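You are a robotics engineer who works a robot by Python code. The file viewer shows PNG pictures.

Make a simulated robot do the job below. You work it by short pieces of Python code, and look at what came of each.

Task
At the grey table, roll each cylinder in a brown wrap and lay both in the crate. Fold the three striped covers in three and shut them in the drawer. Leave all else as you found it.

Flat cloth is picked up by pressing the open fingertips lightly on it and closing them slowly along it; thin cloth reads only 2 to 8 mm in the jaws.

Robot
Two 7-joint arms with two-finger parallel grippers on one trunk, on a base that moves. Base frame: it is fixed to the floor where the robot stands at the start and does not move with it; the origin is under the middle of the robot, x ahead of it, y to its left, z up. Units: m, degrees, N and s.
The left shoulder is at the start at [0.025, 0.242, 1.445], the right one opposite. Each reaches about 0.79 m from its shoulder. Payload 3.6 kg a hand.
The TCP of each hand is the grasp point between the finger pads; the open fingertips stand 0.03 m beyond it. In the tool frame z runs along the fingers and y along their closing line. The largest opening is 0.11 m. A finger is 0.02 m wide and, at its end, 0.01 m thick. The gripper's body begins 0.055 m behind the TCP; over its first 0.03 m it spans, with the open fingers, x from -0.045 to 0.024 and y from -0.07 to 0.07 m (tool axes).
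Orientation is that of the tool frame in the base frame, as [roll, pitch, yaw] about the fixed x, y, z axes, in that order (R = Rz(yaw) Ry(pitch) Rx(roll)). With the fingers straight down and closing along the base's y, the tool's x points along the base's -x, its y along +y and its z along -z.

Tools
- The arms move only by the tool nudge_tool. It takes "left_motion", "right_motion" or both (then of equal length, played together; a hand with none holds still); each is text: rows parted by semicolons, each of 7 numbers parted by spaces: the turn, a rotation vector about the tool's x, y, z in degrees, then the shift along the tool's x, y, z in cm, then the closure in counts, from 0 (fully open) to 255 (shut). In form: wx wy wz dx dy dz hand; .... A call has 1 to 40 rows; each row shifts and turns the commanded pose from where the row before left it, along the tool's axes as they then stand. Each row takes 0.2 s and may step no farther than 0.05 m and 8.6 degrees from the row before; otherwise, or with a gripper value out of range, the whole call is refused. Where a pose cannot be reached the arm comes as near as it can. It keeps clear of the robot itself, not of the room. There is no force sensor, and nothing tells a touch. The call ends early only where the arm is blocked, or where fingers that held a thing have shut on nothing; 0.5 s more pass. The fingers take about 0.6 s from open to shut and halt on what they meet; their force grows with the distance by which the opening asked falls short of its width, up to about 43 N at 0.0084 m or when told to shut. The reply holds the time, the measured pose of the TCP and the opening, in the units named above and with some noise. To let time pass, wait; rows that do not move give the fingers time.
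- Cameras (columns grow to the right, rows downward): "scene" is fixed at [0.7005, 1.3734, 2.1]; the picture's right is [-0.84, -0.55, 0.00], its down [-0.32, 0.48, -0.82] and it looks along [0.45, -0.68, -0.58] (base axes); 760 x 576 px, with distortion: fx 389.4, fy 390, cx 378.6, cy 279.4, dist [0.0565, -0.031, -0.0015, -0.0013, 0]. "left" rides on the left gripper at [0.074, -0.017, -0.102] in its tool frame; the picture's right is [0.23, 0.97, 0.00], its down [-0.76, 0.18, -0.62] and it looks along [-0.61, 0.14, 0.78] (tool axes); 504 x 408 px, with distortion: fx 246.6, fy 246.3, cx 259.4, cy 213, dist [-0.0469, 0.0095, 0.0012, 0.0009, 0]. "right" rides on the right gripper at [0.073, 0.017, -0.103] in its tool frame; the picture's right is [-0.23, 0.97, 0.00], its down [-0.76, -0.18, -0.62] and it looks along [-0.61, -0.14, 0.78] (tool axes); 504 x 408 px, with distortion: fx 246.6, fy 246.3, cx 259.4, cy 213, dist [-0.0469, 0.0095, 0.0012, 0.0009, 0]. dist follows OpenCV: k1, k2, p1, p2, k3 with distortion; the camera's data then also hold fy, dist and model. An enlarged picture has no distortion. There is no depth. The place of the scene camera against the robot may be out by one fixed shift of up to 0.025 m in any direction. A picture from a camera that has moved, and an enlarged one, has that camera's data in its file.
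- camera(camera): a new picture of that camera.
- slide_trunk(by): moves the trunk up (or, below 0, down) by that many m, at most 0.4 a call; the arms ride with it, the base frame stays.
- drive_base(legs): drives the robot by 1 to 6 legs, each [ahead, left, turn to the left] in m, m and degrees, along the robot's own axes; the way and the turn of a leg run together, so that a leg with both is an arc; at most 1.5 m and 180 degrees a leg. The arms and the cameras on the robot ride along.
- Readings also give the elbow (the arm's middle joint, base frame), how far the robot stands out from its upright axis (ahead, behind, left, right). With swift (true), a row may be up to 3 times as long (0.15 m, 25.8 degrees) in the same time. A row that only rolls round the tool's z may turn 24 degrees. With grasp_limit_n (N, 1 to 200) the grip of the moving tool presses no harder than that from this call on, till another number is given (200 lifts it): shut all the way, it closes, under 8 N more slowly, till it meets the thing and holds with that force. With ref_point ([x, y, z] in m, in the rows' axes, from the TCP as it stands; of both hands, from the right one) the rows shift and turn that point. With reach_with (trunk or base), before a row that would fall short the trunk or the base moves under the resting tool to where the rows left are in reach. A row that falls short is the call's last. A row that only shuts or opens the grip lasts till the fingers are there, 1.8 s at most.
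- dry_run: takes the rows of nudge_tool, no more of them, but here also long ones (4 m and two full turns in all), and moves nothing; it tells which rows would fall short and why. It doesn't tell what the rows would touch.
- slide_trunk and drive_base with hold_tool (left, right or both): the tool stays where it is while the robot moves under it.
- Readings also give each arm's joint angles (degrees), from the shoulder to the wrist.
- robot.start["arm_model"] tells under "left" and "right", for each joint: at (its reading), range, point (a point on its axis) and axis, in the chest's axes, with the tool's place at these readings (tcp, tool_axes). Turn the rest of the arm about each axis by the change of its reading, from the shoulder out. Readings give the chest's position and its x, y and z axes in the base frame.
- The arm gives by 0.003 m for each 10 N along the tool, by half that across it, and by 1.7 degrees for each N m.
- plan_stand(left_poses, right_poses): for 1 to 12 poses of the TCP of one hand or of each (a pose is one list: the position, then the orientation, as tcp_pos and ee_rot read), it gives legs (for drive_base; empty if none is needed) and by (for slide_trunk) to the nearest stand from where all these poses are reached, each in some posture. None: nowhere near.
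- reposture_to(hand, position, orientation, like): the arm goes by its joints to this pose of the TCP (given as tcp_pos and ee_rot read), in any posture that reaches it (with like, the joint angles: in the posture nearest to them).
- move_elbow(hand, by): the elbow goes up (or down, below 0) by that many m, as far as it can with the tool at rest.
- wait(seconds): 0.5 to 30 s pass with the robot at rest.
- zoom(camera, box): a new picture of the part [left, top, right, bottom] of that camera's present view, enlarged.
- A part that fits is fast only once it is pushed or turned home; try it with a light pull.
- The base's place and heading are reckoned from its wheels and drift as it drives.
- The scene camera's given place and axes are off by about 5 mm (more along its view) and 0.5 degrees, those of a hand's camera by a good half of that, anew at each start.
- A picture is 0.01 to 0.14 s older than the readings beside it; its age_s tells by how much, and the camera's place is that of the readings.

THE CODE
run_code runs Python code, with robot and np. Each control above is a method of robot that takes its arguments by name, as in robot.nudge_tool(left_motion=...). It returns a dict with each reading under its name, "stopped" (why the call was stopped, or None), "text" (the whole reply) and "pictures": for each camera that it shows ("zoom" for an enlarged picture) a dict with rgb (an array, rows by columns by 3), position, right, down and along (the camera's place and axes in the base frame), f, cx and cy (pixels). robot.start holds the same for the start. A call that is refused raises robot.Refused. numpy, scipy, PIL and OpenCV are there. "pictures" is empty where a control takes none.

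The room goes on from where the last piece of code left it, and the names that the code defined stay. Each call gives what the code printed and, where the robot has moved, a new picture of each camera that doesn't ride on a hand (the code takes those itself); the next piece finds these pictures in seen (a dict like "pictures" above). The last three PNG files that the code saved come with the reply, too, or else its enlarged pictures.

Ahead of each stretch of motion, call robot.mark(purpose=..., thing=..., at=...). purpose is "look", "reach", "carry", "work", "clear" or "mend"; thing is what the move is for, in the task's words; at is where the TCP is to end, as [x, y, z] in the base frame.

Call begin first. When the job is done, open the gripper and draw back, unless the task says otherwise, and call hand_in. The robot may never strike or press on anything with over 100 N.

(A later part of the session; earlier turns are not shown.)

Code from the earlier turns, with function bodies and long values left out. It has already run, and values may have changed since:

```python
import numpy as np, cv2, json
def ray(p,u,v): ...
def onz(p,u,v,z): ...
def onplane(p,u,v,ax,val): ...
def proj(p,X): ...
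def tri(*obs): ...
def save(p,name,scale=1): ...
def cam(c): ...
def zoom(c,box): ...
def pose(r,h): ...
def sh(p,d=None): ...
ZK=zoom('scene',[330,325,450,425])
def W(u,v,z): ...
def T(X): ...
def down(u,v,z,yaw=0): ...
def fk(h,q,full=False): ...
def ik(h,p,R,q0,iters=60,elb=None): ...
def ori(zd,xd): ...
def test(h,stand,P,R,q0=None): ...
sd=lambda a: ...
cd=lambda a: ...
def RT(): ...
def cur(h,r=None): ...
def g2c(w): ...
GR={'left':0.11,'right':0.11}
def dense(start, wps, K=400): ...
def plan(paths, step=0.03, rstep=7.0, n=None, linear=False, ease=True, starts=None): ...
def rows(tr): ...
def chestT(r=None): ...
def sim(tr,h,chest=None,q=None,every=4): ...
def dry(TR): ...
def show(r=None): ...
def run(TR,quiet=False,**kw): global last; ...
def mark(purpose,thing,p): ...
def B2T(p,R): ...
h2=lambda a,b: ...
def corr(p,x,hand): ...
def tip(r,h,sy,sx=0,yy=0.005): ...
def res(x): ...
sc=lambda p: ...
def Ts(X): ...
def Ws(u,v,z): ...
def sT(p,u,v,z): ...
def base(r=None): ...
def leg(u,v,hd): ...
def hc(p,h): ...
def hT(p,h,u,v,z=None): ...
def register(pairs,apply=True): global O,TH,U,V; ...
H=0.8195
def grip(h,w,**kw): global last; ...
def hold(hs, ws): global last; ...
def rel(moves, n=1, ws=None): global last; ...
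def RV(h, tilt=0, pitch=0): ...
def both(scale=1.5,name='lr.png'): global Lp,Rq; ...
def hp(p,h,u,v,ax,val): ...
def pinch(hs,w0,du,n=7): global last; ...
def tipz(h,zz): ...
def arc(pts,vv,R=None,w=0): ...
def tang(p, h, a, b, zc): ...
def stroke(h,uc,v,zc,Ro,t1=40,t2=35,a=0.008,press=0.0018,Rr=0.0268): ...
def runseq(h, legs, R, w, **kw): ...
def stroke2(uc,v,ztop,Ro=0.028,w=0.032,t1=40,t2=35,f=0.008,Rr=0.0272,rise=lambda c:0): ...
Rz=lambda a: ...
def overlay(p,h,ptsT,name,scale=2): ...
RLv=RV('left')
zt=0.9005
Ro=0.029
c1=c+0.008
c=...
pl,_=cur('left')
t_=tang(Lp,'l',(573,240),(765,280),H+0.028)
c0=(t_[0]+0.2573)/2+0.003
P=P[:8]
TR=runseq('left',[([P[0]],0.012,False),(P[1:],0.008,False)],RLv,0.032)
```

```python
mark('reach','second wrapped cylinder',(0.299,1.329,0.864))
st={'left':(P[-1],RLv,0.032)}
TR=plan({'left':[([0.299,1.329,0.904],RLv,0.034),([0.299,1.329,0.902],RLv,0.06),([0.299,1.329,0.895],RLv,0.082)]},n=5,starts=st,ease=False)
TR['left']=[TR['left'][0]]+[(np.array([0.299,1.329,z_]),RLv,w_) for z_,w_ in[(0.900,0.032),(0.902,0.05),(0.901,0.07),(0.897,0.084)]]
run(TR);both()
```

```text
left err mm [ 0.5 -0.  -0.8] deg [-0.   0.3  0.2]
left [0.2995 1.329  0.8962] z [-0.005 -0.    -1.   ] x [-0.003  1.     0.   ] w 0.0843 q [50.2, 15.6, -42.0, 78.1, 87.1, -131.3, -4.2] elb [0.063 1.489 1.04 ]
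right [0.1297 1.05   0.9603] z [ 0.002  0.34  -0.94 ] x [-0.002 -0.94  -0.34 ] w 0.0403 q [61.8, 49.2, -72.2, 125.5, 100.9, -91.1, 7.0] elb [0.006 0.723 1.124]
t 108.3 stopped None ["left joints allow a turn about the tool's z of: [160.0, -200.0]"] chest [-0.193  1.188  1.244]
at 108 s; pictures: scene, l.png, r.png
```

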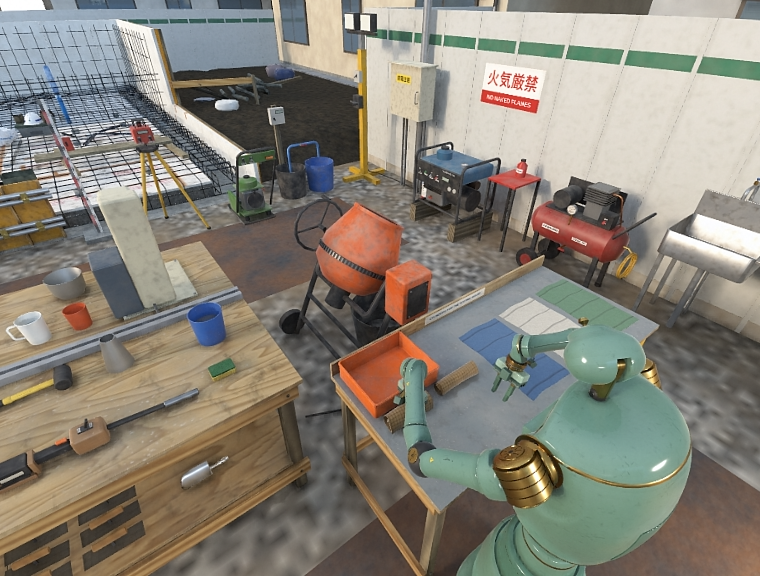

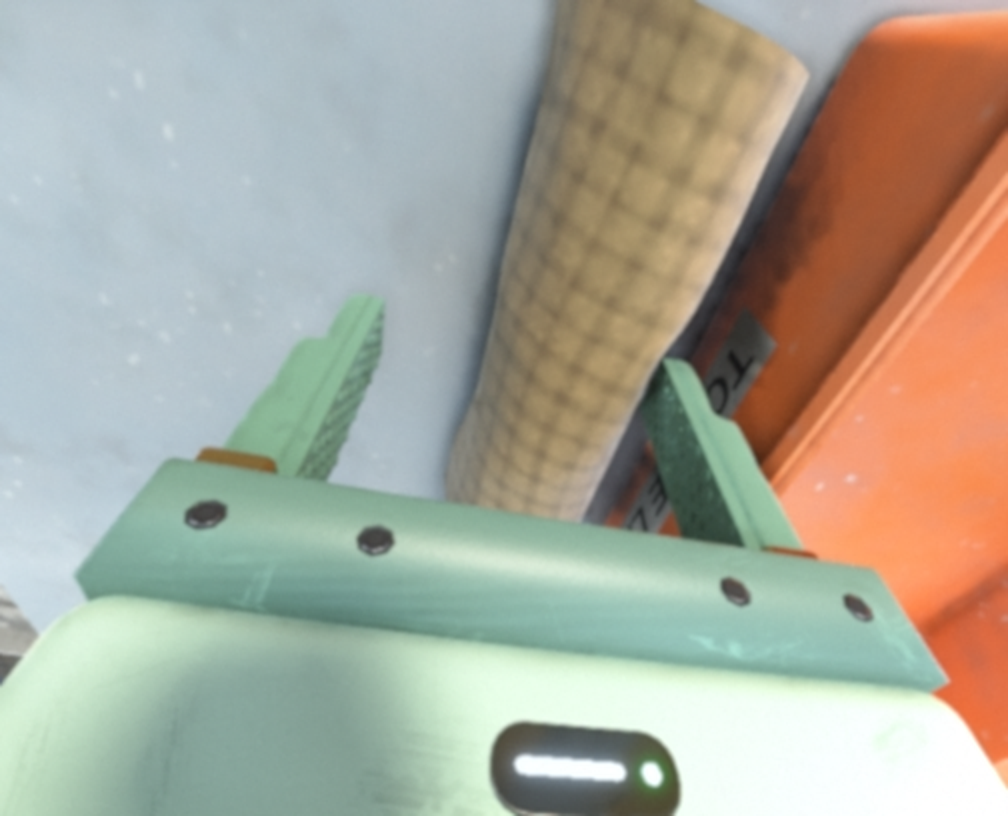

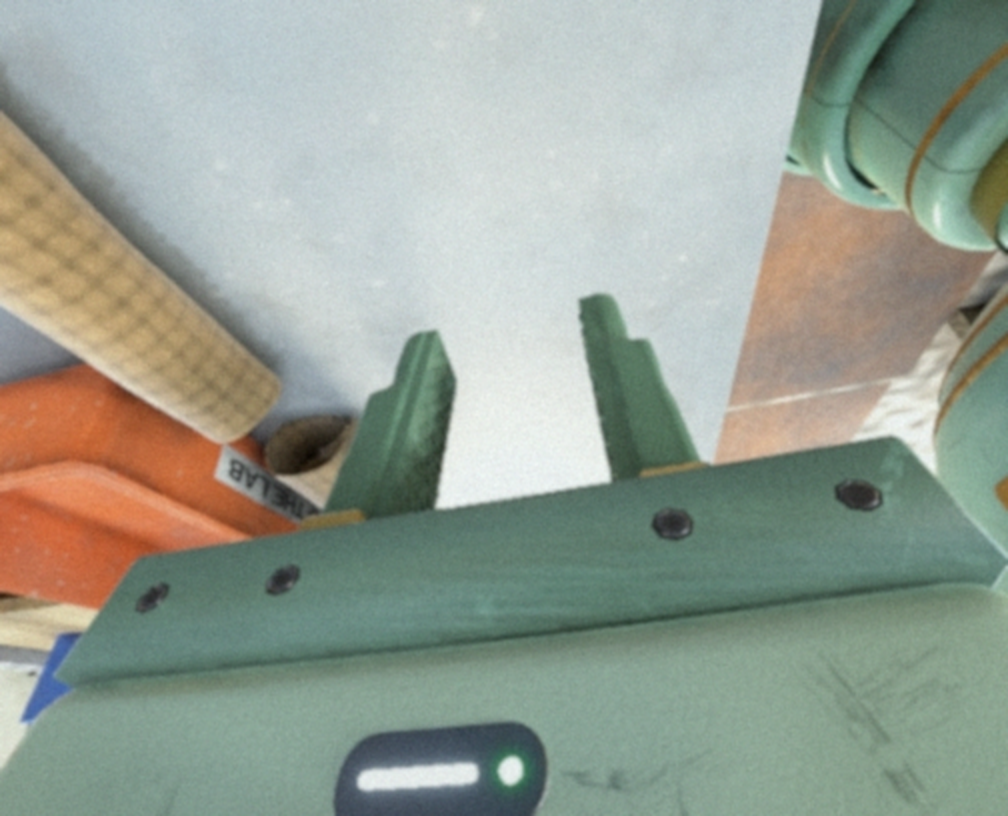

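```python
print(tang(Lp,'l',(505,270),(685,325),H+0.028))
pl,_=cur('left')
TR=plan({'left':[([0.306,1.329,0.888],RLv,0.084),([0.307,1.329,0.864],RLv,0.084)]},n=4,ease=False)
TR['left']+=[(np.array([0.307+(0.084-max(w_,0.056))/2,1.329,0.864]),RLv,w_) for w_ in(0.074,0.065,0.056,0.04,0.04)]
run(TR,grasp_limit_n=25);both();save(zoom('scene',[380,370,480,460]),'z.png')
```

```text
(np.float64(0.31416446724073627), np.float64(0.02919355185890652), [np.float64(1.3512105090788806), np.float64(1.3471534690492137)])
left err mm [-0.6  0.4 -0.2] deg [-0.   0.2  0.1]
left [0.3204 1.3294 0.8638] z [-0.003 -0.    -1.   ] x [-0.002  1.     0.   ] w 0.0515 q [51.2, 12.6, -42.2, 67.3, 77.8, -120.3, -15.8] elb [0.068 1.472 1.041]
right [0.13   1.0498 0.9598] z [ 0.002  0.34  -0.94 ] x [-0.002 -0.94  -0.34 ] w 0.0403 q [61.7, 49.2, -72.2, 125.5, 100.9, -91.1, 7.0] elb [0.006 0.723 1.124]
t 111.8 stopped None ["left joints allow a turn about the tool's z of: [150.0, -220.0]"] chest [-0.192  1.188  1.244]
at 112 s; pictures: scene, l.png, r.png, z.png
```

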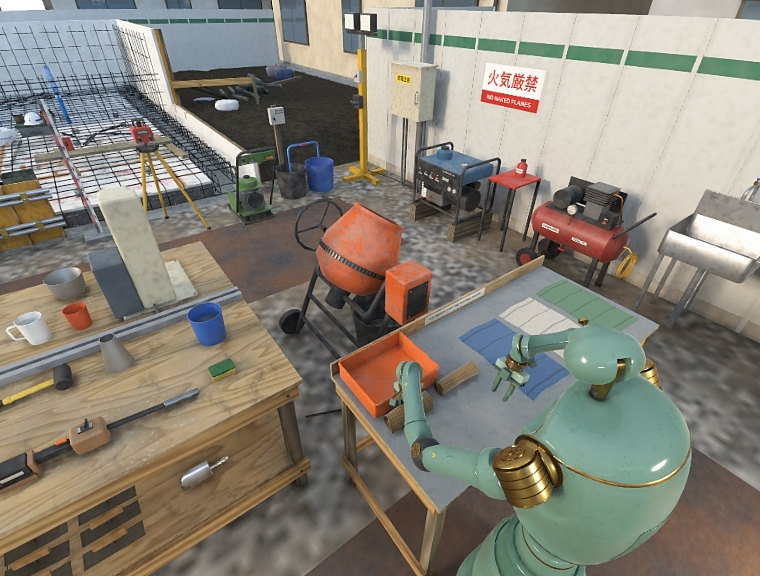

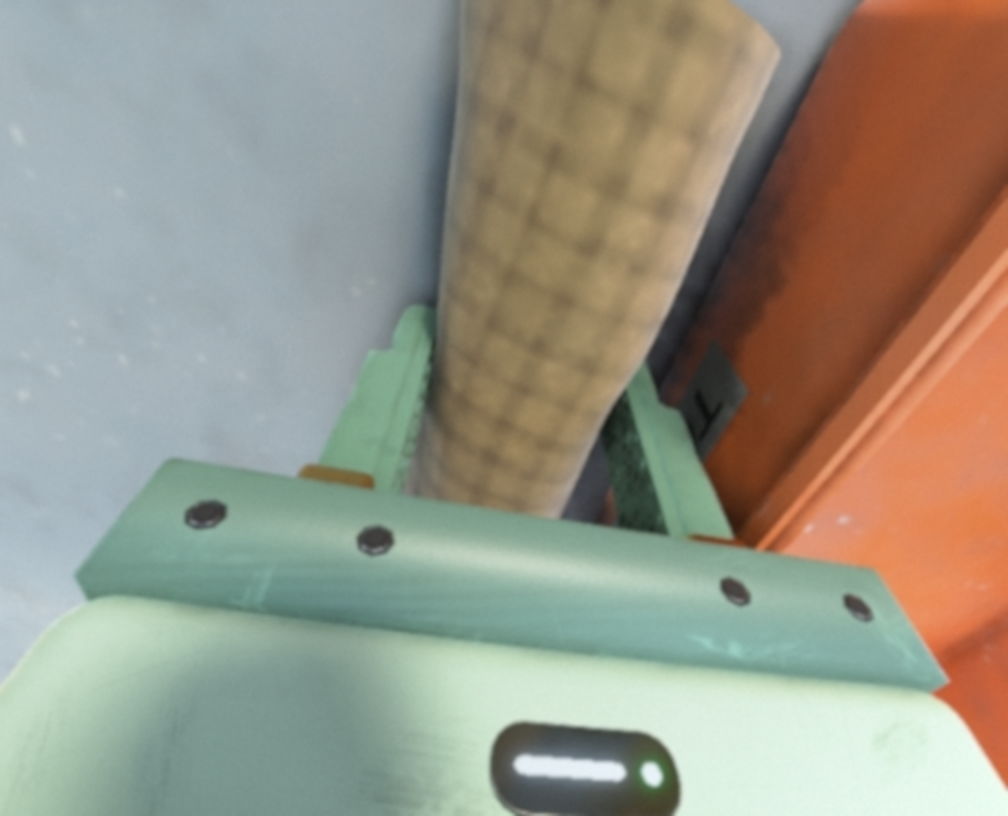

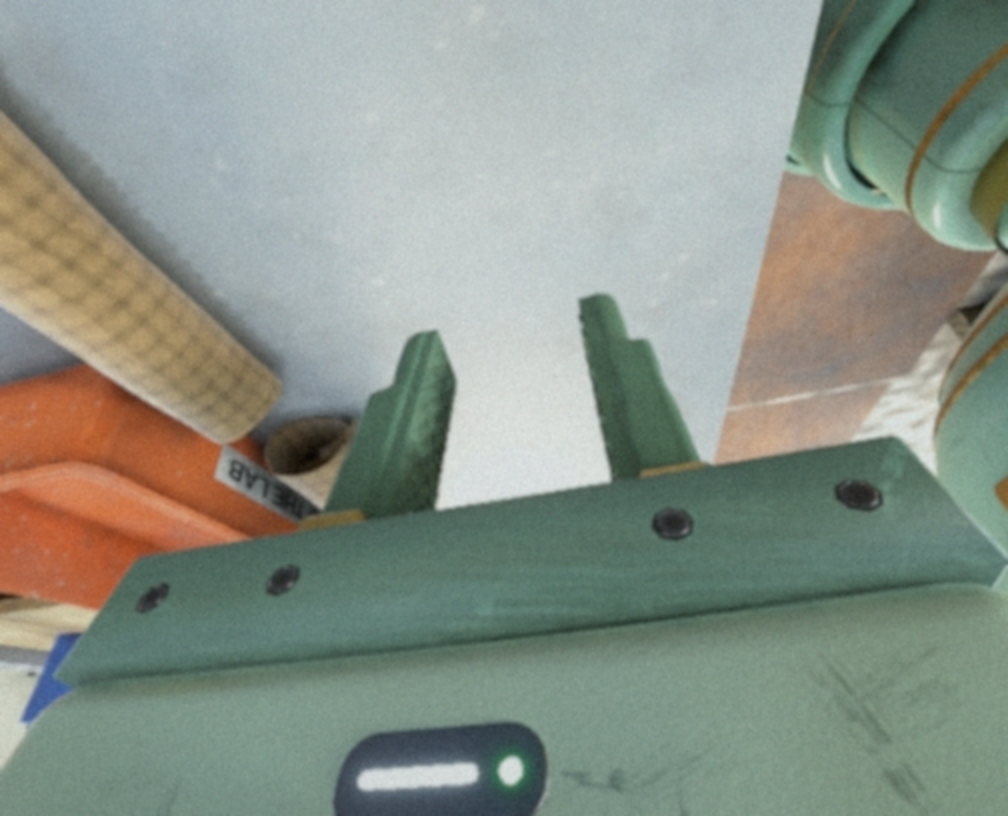

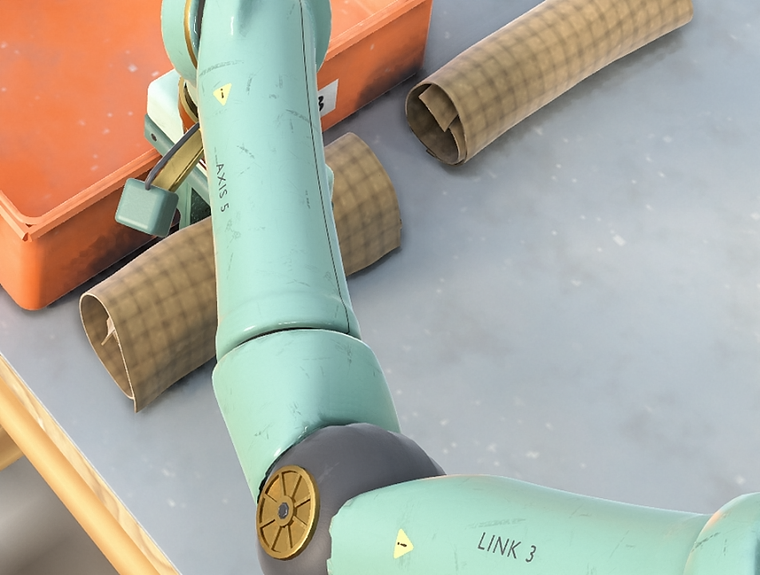

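```python
def chest_at(u,v,hd):
    cp,cR=chestT();bu,bv,bh=base();Rr=Rz(hd-bh)
    return np.array([u,v,0])+Rr@(cp-np.array([bu,bv,0])),Rr@cR
GR['left']=0.04
pl,_=cur('left')
TR=plan({'left':[([0.318,1.329,0.91],RLv,0.04),([0.325,1.332,0.965],Rz(-3)@RLv,0.04),([0.385,1.345,0.985],Rz(-35)@RLv,0.04)]},step=0.025)
q,_=sim(TR['left'],'left');dry(TR)
for f in(0.25,0.5,0.75,1):
    q,_=sim([TR['left'][-1]]*2,'left',chest_at(-0.23,1.19-0.03*f,-45*f),q,every=5)
for vv_ in(1.355,1.21):
    t=plan({'left':[([0.505,vv_,0.975],Rz(-90)@RLv,0.04),([0.505,vv_,0.868],Rz(-90)@RLv,0.04)]},starts={'left':TR['left'][-1]})
    sim(t['left'],'left',chest_at(-0.23,1.16,-45),q)
```

```text
left 0 [0.32  1.329 0.864] [  52.   14.  -45.   67.   79. -119.  -15.] 0.0 0.0 elb [0.07 1.48 1.05]
  left 4 [0.32  1.33  0.936] [  64.   21.  -58.   76.   99. -123.   -4.] 0.0 0.0 elb [0.1  1.51 1.1 ]
  left 8 [0.351 1.338 0.981] [  76.   22.  -67.   68.  107. -119.  -29.] 0.0 0.0 elb [0.12 1.51 1.15]
  left 11 [0.385 1.345 0.985] [  79.   16.  -68.   53.  105. -115.  -52.] 0.0 0.0 elb [0.13 1.48 1.17]
DRY every row is in reach
  left 0 [0.385 1.345 0.985] [  76.   36.  -67.   72.  110. -116.  -44.] 0.0 0.0 elb [0.15 1.52 1.16]
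  left 1 [0.385 1.345 0.985] [  77.   37.  -69.   72.  111. -115.  -44.] 0.0 0.0 elb [0.15 1.52 1.16]
  left 0 [0.385 1.345 0.985] [  72.   58.  -67.   87.  113. -111.  -41.] 0.0 0.0 elb [0.17 1.54 1.18]
  left 1 [0.385 1.345 0.985] [  72.   58.  -68.   87.  114. -110.  -41.] 0.0 0.0 elb [0.17 1.54 1.18]
  left 0 [0.385 1.345 0.985] [  65.   80.  -67.   98.  115. -100.  -44.] 0.0 0.0 elb [0.18 1.55 1.21]
  left 1 [0.385 1.345 0.985] [  65.   80.  -66.   98.  115. -100.  -43.] 0.0 0.0 elb [0.18 1.55 1.21]
  left 0 [0.385 1.345 0.985] [ 57. 102. -71. 105. 116. -82. -53.] 0.0 0.0 elb [0.18 1.53 1.27]
  left 1 [0.385 1.345 0.985] [ 56. 102. -71. 105. 116. -82. -53.] 0.0 0.0 elb [0.18 1.53 1.27]
  left 0 [0.385 1.345 0.985] [ 56. 102. -70. 105. 116. -82. -53.] 0.0 0.0 elb [0.18 1.53 1.27]
  left 4 [0.451 1.351 0.984] [ 57.  93. -66.  86. 119. -90. -80.] 0.0 0.0 elb [0.21 1.5  1.24]
  left 8 [0.501 1.355 0.978] [  58.   83.  -61.   68.  118.  -97. -113.] 0.0 0.0 elb [0.24 1.47 1.22]
  left 12 [0.505 1.355 0.898] [  48.   76.  -58.   59.  113.  -85. -130.] 0.0 0.0 elb [0.25 1.45 1.18]
  left 14 [0.505 1.355 0.868] [  44.   72.  -54.   55.  111.  -83. -133.] 0.0 0.0 elb [0.25 1.43 1.16]
  left 0 [0.385 1.345 0.985] [ 56. 102. -70. 105. 116. -82. -53.] 0.0 0.0 elb [0.18 1.53 1.27]
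  left 4 [0.445 1.278 0.984] [ 58.  85. -62.  89. 116. -97. -65.] 0.0 0.0 elb [0.23 1.47 1.22]
  left 8 [0.5   1.215 0.978] [  65.   66.  -58.   68.  112. -108.  -93.] 0.0 0.0 elb [0.27 1.39 1.18]
  left 12 [0.505 1.21  0.899] [  57.   60.  -56.   58.  104.  -96. -112.] 0.0 0.0 elb [0.27 1.37 1.14]
  left 14 [0.505 1.21  0.868] [  55.   57.  -54.   54.  100.  -92. -115.] 0.0 0.0 elb [0.27 1.36 1.13]
at 112 s; pictures: scene
```

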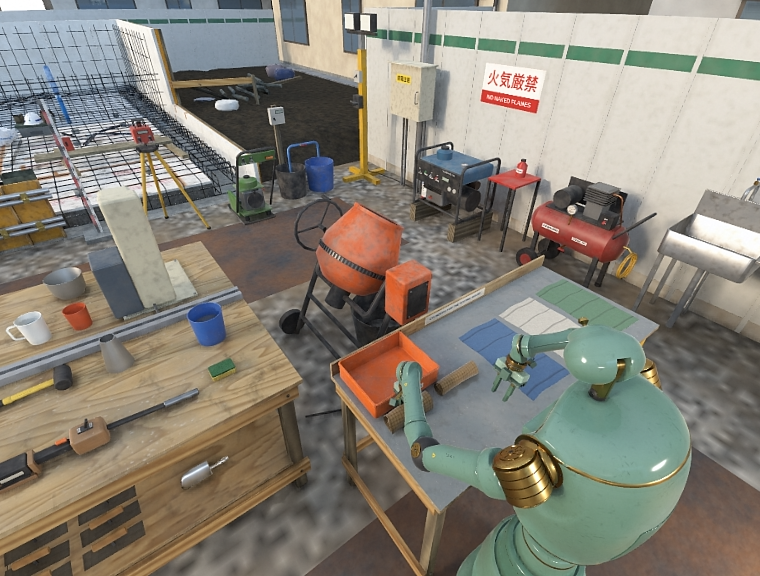

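```python
mark('carry','second wrapped cylinder',(0.505,1.355,0.87))
run(TR)
save(zoom('scene',[350,340,450,430]),'z.png');both()
```

```text
left err mm [ 0.3 -0.7  1. ] deg [-0.  -0.  -0.2]
left [0.3853 1.3443 0.986 ] z [ 0. -0. -1.] x [0.576 0.817 0.   ] w 0.0515 q [68.4, 8.0, -36.1, 53.5, 86.6, -134.4, -50.2] elb [0.12  1.449 1.12 ]
right [0.1302 1.0498 0.9597] z [ 0.002  0.34  -0.94 ] x [-0.002 -0.94  -0.34 ] w 0.0403 q [61.8, 49.2, -72.2, 125.5, 100.9, -91.2, 7.0] elb [0.006 0.723 1.124]
t 114.4 stopped None ["left joints allow a turn about the tool's z of: [120.0, -260.0]"] chest [-0.192  1.188  1.244]
at 115 s; pictures: scene, z.png, l.png, r.png
```

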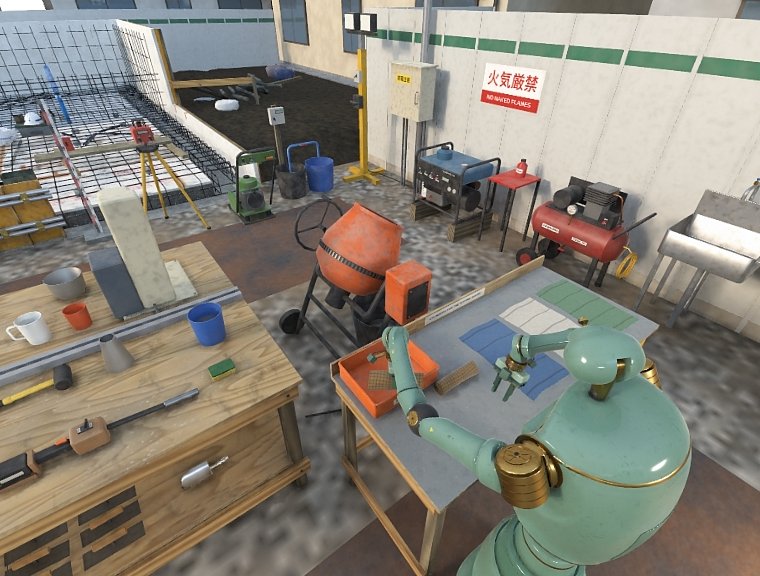

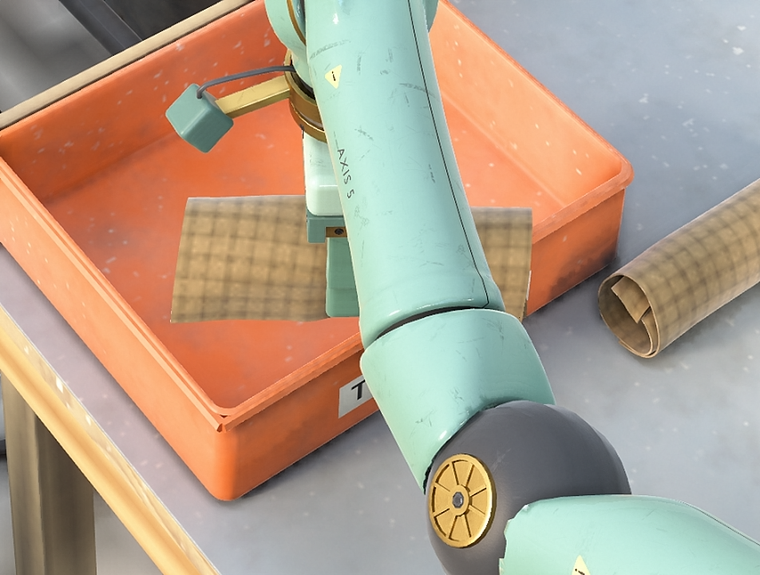

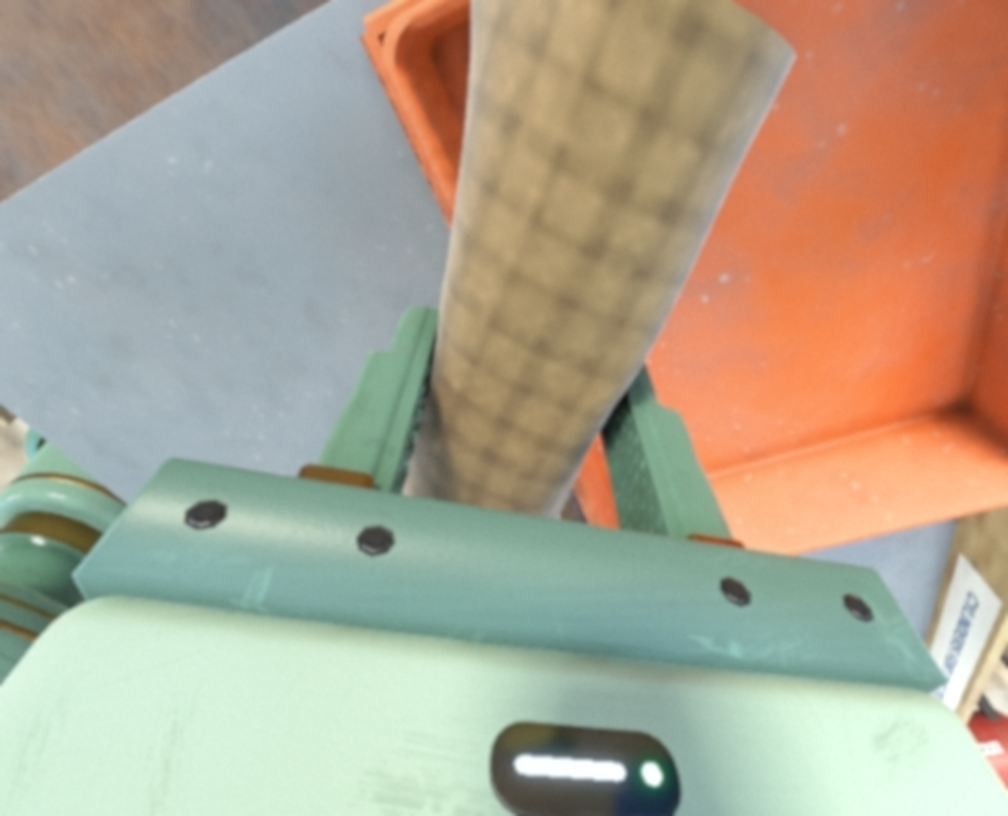

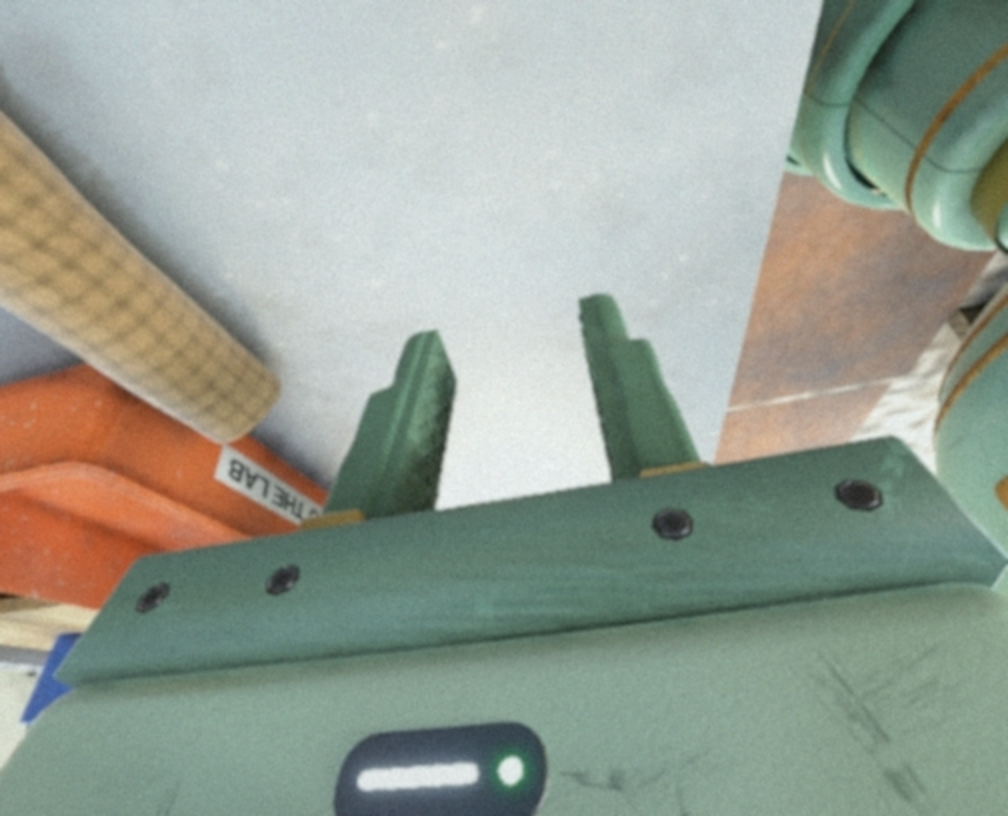

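```python
lg=leg(-0.232,1.165,-43);print(lg)
last=robot.drive_base(legs=[lg],hold_tool='left');show();print(base())
both();save(zoom('scene',[330,320,480,440]),'z.png')
```

```text
[0.0077238706113243235, -0.02437054617140794, -41.50014306062393]
left [0.3863 1.3404 0.9865] z [ 0.003  0.004 -1.   ] x [0.585 0.811 0.005] w 0.0515 q [-11.4, 64.9, 27.7, 103.7, 115.0, -130.1, -34.1] elb [0.165 1.519 1.121]
right [-0.0574  0.8214  0.96  ] z [ 0.228  0.25  -0.941] x [-0.631 -0.698 -0.339] w 0.0403 q [61.7, 49.2, -72.2, 125.4, 100.9, -91.1, 7.0] elb [-0.368  0.66   1.124]
t 123.2 stopped None [] chest [-0.205  1.14   1.245]
(np.float64(-0.23359039307623822), np.float64(1.164267819983112), np.float64(-43.19985693937607))
at 123 s; pictures: scene, l.png, r.png, z.png
```

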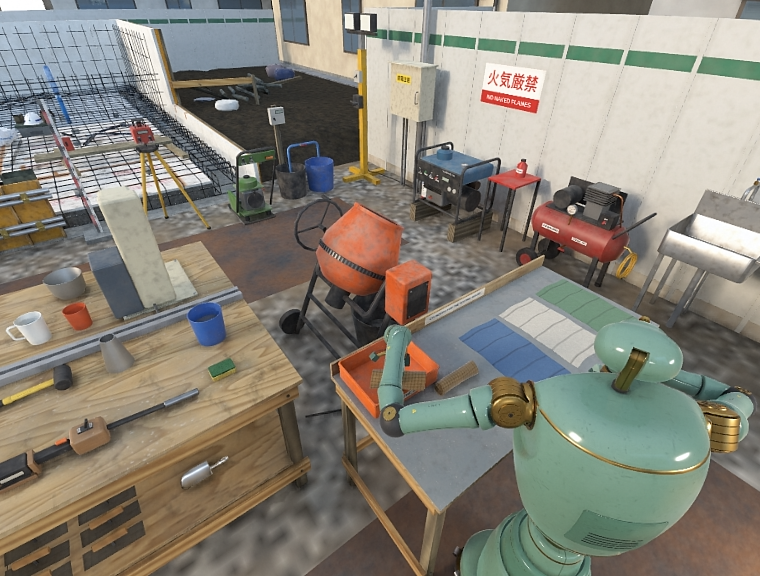

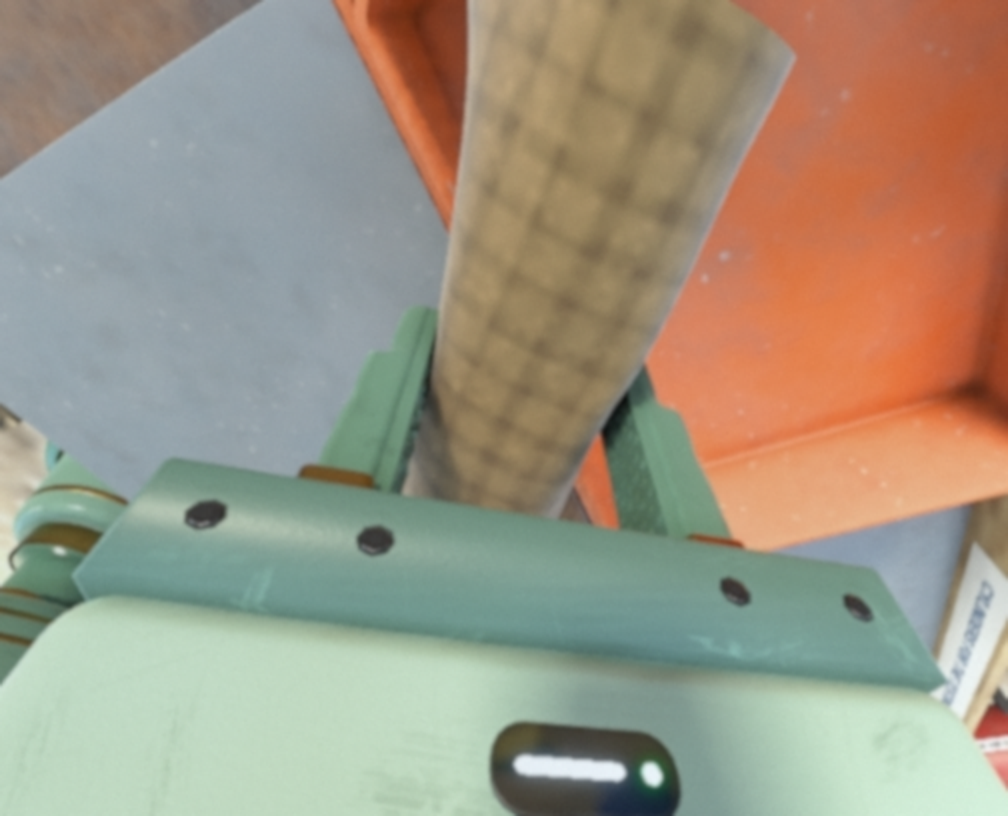

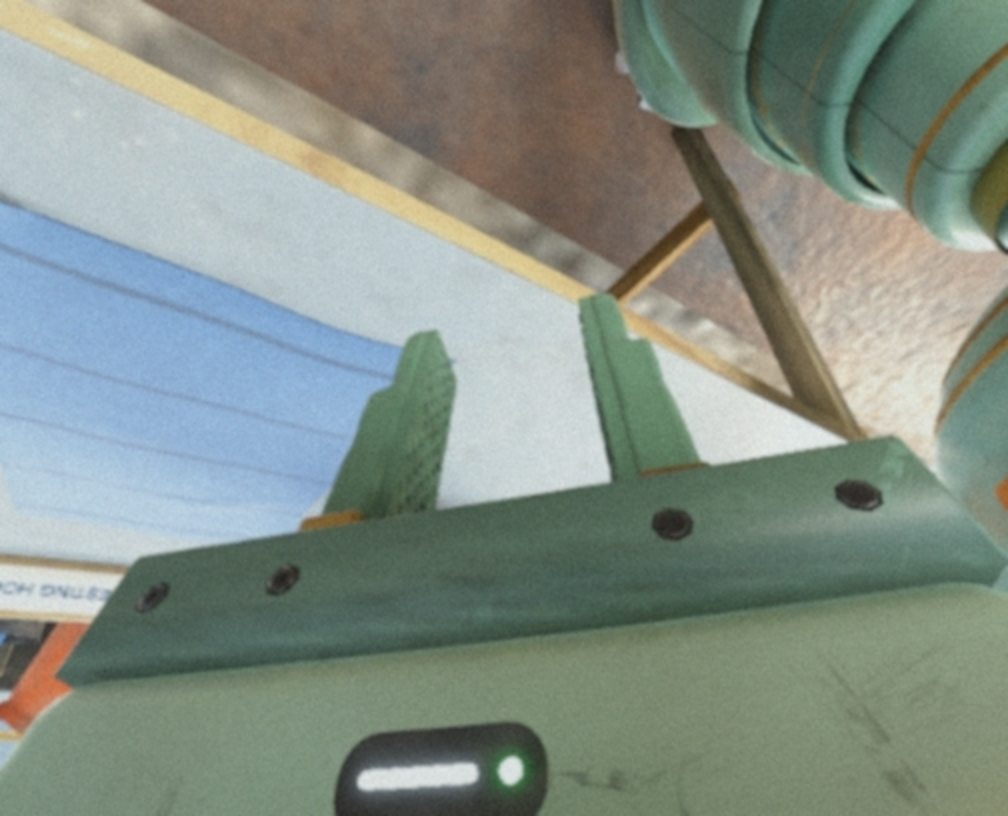

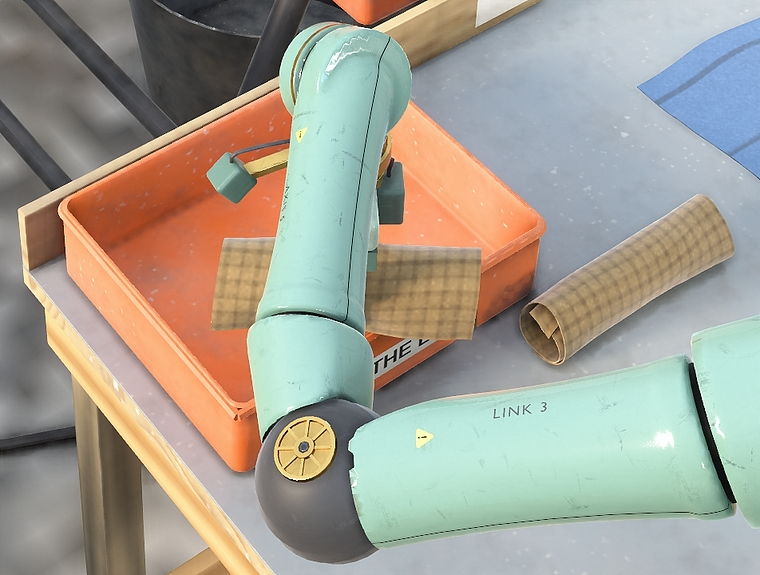

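```python
def moved_cam(p,h,pos,R):
    # camera data of picture p as if the tool stood at (pos,R) in the table frame
    P0,R0_=cur(h);P0=W(*P0);R0_=RT()@R0_;P1=W(*pos);R1_=RT()@R;D=R1_@R0_.T
    q=dict(p);q['position']=P1+D@(np.array(p['position'])-P0)
    for k in('right','down','along'):q[k]=D@np.array(p[k])
    return q
Lb=moved_cam(Lp,'left',[0.3853,1.3443,0.986],ori([0,0,-1],[0.576,0.817,0]))
prs=[((724,278),(725,256),H+.004),((842,130),(845,95),H+.004),((965,408),(978,388),H+.004),((173,160),(155,143),H),((208,162),(190,146),H),((924,259),(938,233),H+.004)]
register([(hT(Lb,'l',*h2(*a),zz),onz(hc(Lp,'l'),*h2(*b),zz)) for a,b,zz in prs])
print(base());show()
print('table edge by right cam',hT(Rq,'r',*h2(0,25)),hT(Rq,'r',*h2(560,297)),'blue NL',hT(Rq,'r',*h2(456,360)))
print('crate floor corners',[sT(ZK,u,v,H+0.004) for u,v in[(434,115),(130,268)]],'rim inner',[sT(ZK,u,v,H+0.08) for u,v in[(300,452),(655,238),(434,40),(92,216)]])
print('roll end',hp(Lp,'l',*h2(797,52),2,0.986-0.015))
```

```text
th -20.30635676815686 o [ 0.3554 -0.5717] res mm [[0.1, -0.5], [0.7, 0.4], [0.8, -0.5], [-2.1, 1.7], [-2.8, 1.2], [3.4, -2.3]]
(np.float64(-0.23797926811501607), np.float64(1.1621690519468484), np.float64(-43.69364323184314))
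left [0.3834 1.3329 0.9865] z [ 0.003  0.004 -1.   ] x [0.592 0.806 0.005] w 0.0515 q [-11.4, 64.9, 27.7, 103.7, 115.0, -130.1, -34.1] elb [0.164 1.513 1.121]
right [-0.0647  0.8178  0.96  ] z [ 0.231  0.248 -0.941] x [-0.637 -0.693 -0.339] w 0.0403 q [61.7, 49.2, -72.2, 125.4, 100.9, -91.1, 7.0] elb [-0.376  0.659  1.124]
t 123.2 stopped None [] chest [-0.209  1.137  1.245]
table edge by right cam [-0.0022  0.6583  0.8195] [-0.0015  0.905   0.8195] blue NL [0.0783 0.8801 0.8195]
crate floor corners [array([0.6239, 1.1209, 0.8235]), array([0.6318, 1.3994, 0.8235])] rim inner [array([0.381 , 1.4274, 0.8995]), array([0.3802, 1.1216, 0.8995]), array([0.6288, 1.1203, 0.8995]), array([0.6289, 1.4291, 0.8995])]
roll end [0.4593 1.3878 0.971 ]
at 123 s; pictures: none, as the robot has not moved
```

```python
RC=Rz(-90)@RLv
TR=plan({'left':[([0.49,1.335,0.975],Rz(-86)@RLv,0.04),([0.51,1.333,0.94],RC,0.04),([0.51,1.335,0.885],RC,0.04),([0.51,1.345,0.8675],RC,0.04)]},step=0.022)
sim(TR['left'],'left',every=6);r_=dry(TR)
if 'every row' in r_['text']:
    mark('carry','second wrapped cylinder',(0.51,1.345,0.868))
    run(TR);both();save(zoom('scene',[330,320,450,420]),'z.png')
```

```text
left 0 [0.383 1.333 0.986] [ -16.   68.   28.  104.  114. -124.  -37.] 0.0 0.0 elb [0.17 1.52 1.14]
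  left 6 [0.46  1.335 0.982] [  18.   77.  -10.   81.  113. -110.  -87.] 0.0 0.0 elb [0.21 1.49 1.18]
  left 12 [0.51  1.334 0.907] [  37.   62.  -20.   56.   96. -106. -124.] 0.0 0.0 elb [0.23 1.42 1.12]
  left 15 [0.51  1.345 0.868] [  36.   59.  -20.   49.   91.  -99. -131.] 0.0 0.0 elb [0.23 1.41 1.11]
DRY every row is in reach
left err mm [-0.7 -1.2  0.5] deg [-0.1 -0.1  0. ]
left [0.5093 1.3438 0.868 ] z [ 0.002 -0.002 -1.   ] x [1.    0.    0.002] w 0.0515 q [33.6, 49.7, 2.7, 49.1, 76.0, -109.5, -132.4] elb [0.223 1.387 1.08 ]
right [-0.065   0.8174  0.96  ] z [ 0.232  0.249 -0.94 ] x [-0.636 -0.692 -0.34 ] w 0.0403 q [61.6, 49.2, -72.2, 125.3, 100.8, -91.0, 6.9] elb [-0.376  0.659  1.125]
t 126.8 stopped None ["left joints allow a turn about the tool's z of: [40.0, -350.0]"] chest [-0.21   1.137  1.245]
at 127 s; pictures: scene, l.png, r.png, z.png
```

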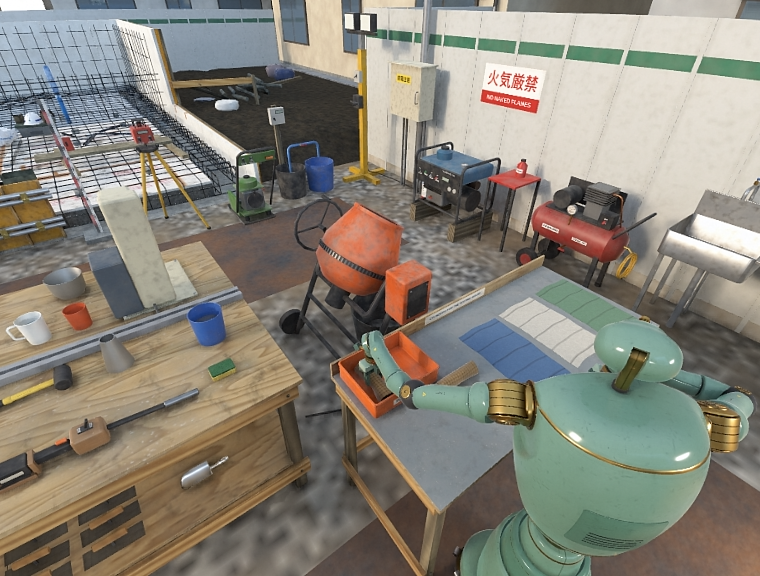

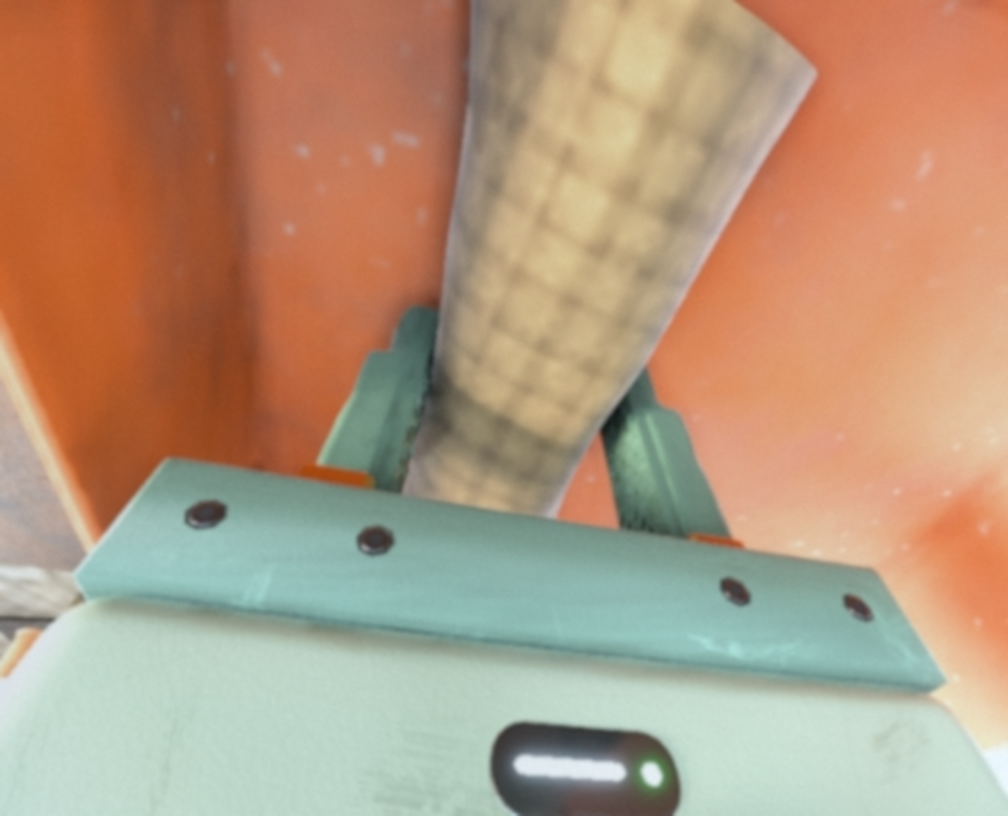

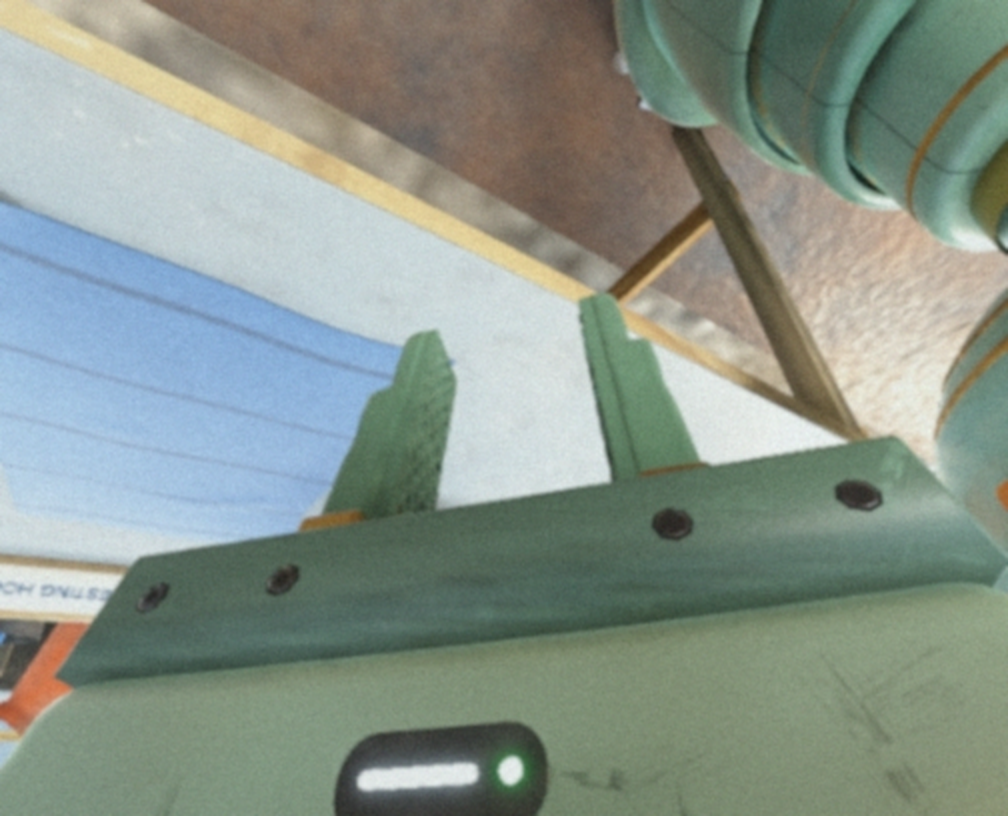

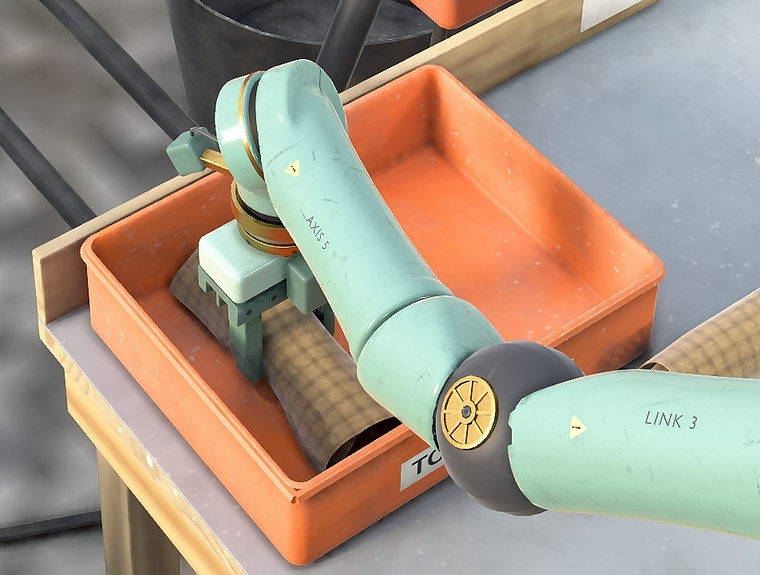

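```python
rel({'left':[0,0,-0.003]},n=1)
```

```text
left [0.5092 1.344  0.8676] moved mm [-0.2  0.2 -0.4] asked [ 0.  0. -3.] w 0.0515 None
at 128 s; pictures: scene
```

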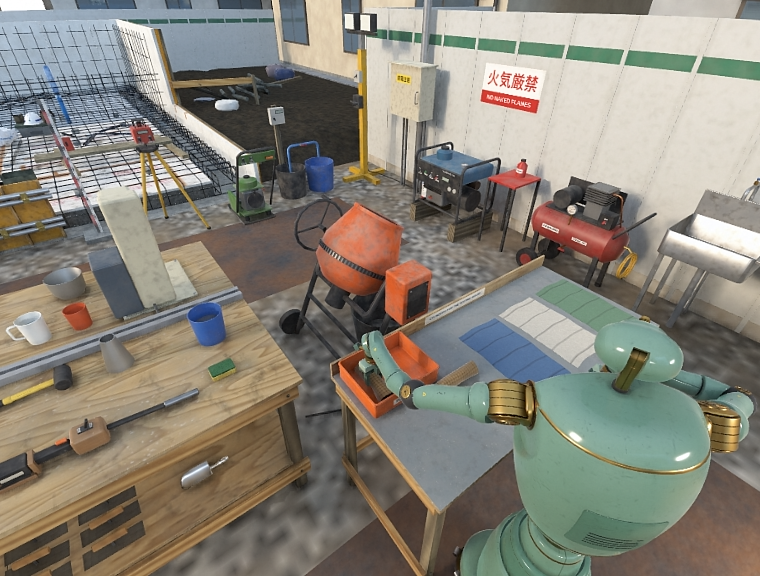

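```python
mark('clear','second wrapped cylinder',(0.505,1.344,0.96))
rel({'left':[0,0,0.002]},n=4,ws=[0.05,0.058,0.068,0.078])
L8=cam('left');save(L8,'r.png',2)
pl,_=cur('left')
TR=plan({'left':[(pl+[0,0,0.05],RC,0.078),([0.485,1.31,0.968],Rz(-78)@RLv,0.08),([0.35,1.11,0.965],Rz(-10)@RLv,0.088),([0.328,1.067,0.925],RLv,0.09)]},step=0.03)
sim(TR['left'],'left',every=6);r_=dry(TR)
if 'every row' in r_['text']:
    mark('reach','first wrapped cylinder',(0.328,1.067,0.864))
    run(TR);Lp=cam('left');save(Lp,'l.png',2);save(zoom('scene',[330,320,490,430]),'z.png')
```

```text
left [0.5089 1.3444 0.867 ] moved mm [-0.3  0.4 -0.6] asked [0. 0. 2.] w 0.0778 None
  left 0 [0.509 1.344 0.867] [  34.   50.    1.   49.   77. -108. -132.] 0.0 0.0 elb [0.22 1.39 1.08]
  left 6 [0.473 1.293 0.968] [  31.   66.  -14.   76.  106. -120.  -83.] 0.0 0.0 elb [0.23 1.44 1.13]
  left 12 [0.387 1.17  0.967] [  47.   66.  -42.   96.  110. -114.  -16.] 0.0 0.0 elb [0.24 1.42 1.15]
  left 18 [0.328 1.067 0.925] [  60.   54.  -63.   96.  104. -108.   26.] 0.0 0.0 elb [0.26 1.35 1.13]
DRY every row is in reach
left err mm [ 0.3 -0.2 -0.7] deg [ 0.3 -0.2  0. ]
left [0.3283 1.0668 0.9243] z [ 0.003  0.005 -1.   ] x [-0.     1.     0.005] w 0.0899 q [41.3, 42.6, -33.6, 96.5, 101.5, -131.8, 31.6] elb [0.225 1.331 1.061]
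right [-0.0652  0.817   0.9602] z [ 0.232  0.249 -0.94 ] x [-0.636 -0.692 -0.34 ] w 0.0403 q [61.8, 49.2, -72.2, 125.5, 101.0, -91.2, 7.1] elb [-0.376  0.659  1.124]
t 133.1 stopped None ["left joints allow a turn about the tool's z of: [210.0, -140.0]"] chest [-0.21   1.137  1.244]
at 133 s; pictures: scene, r.png, l.png, z.png
```

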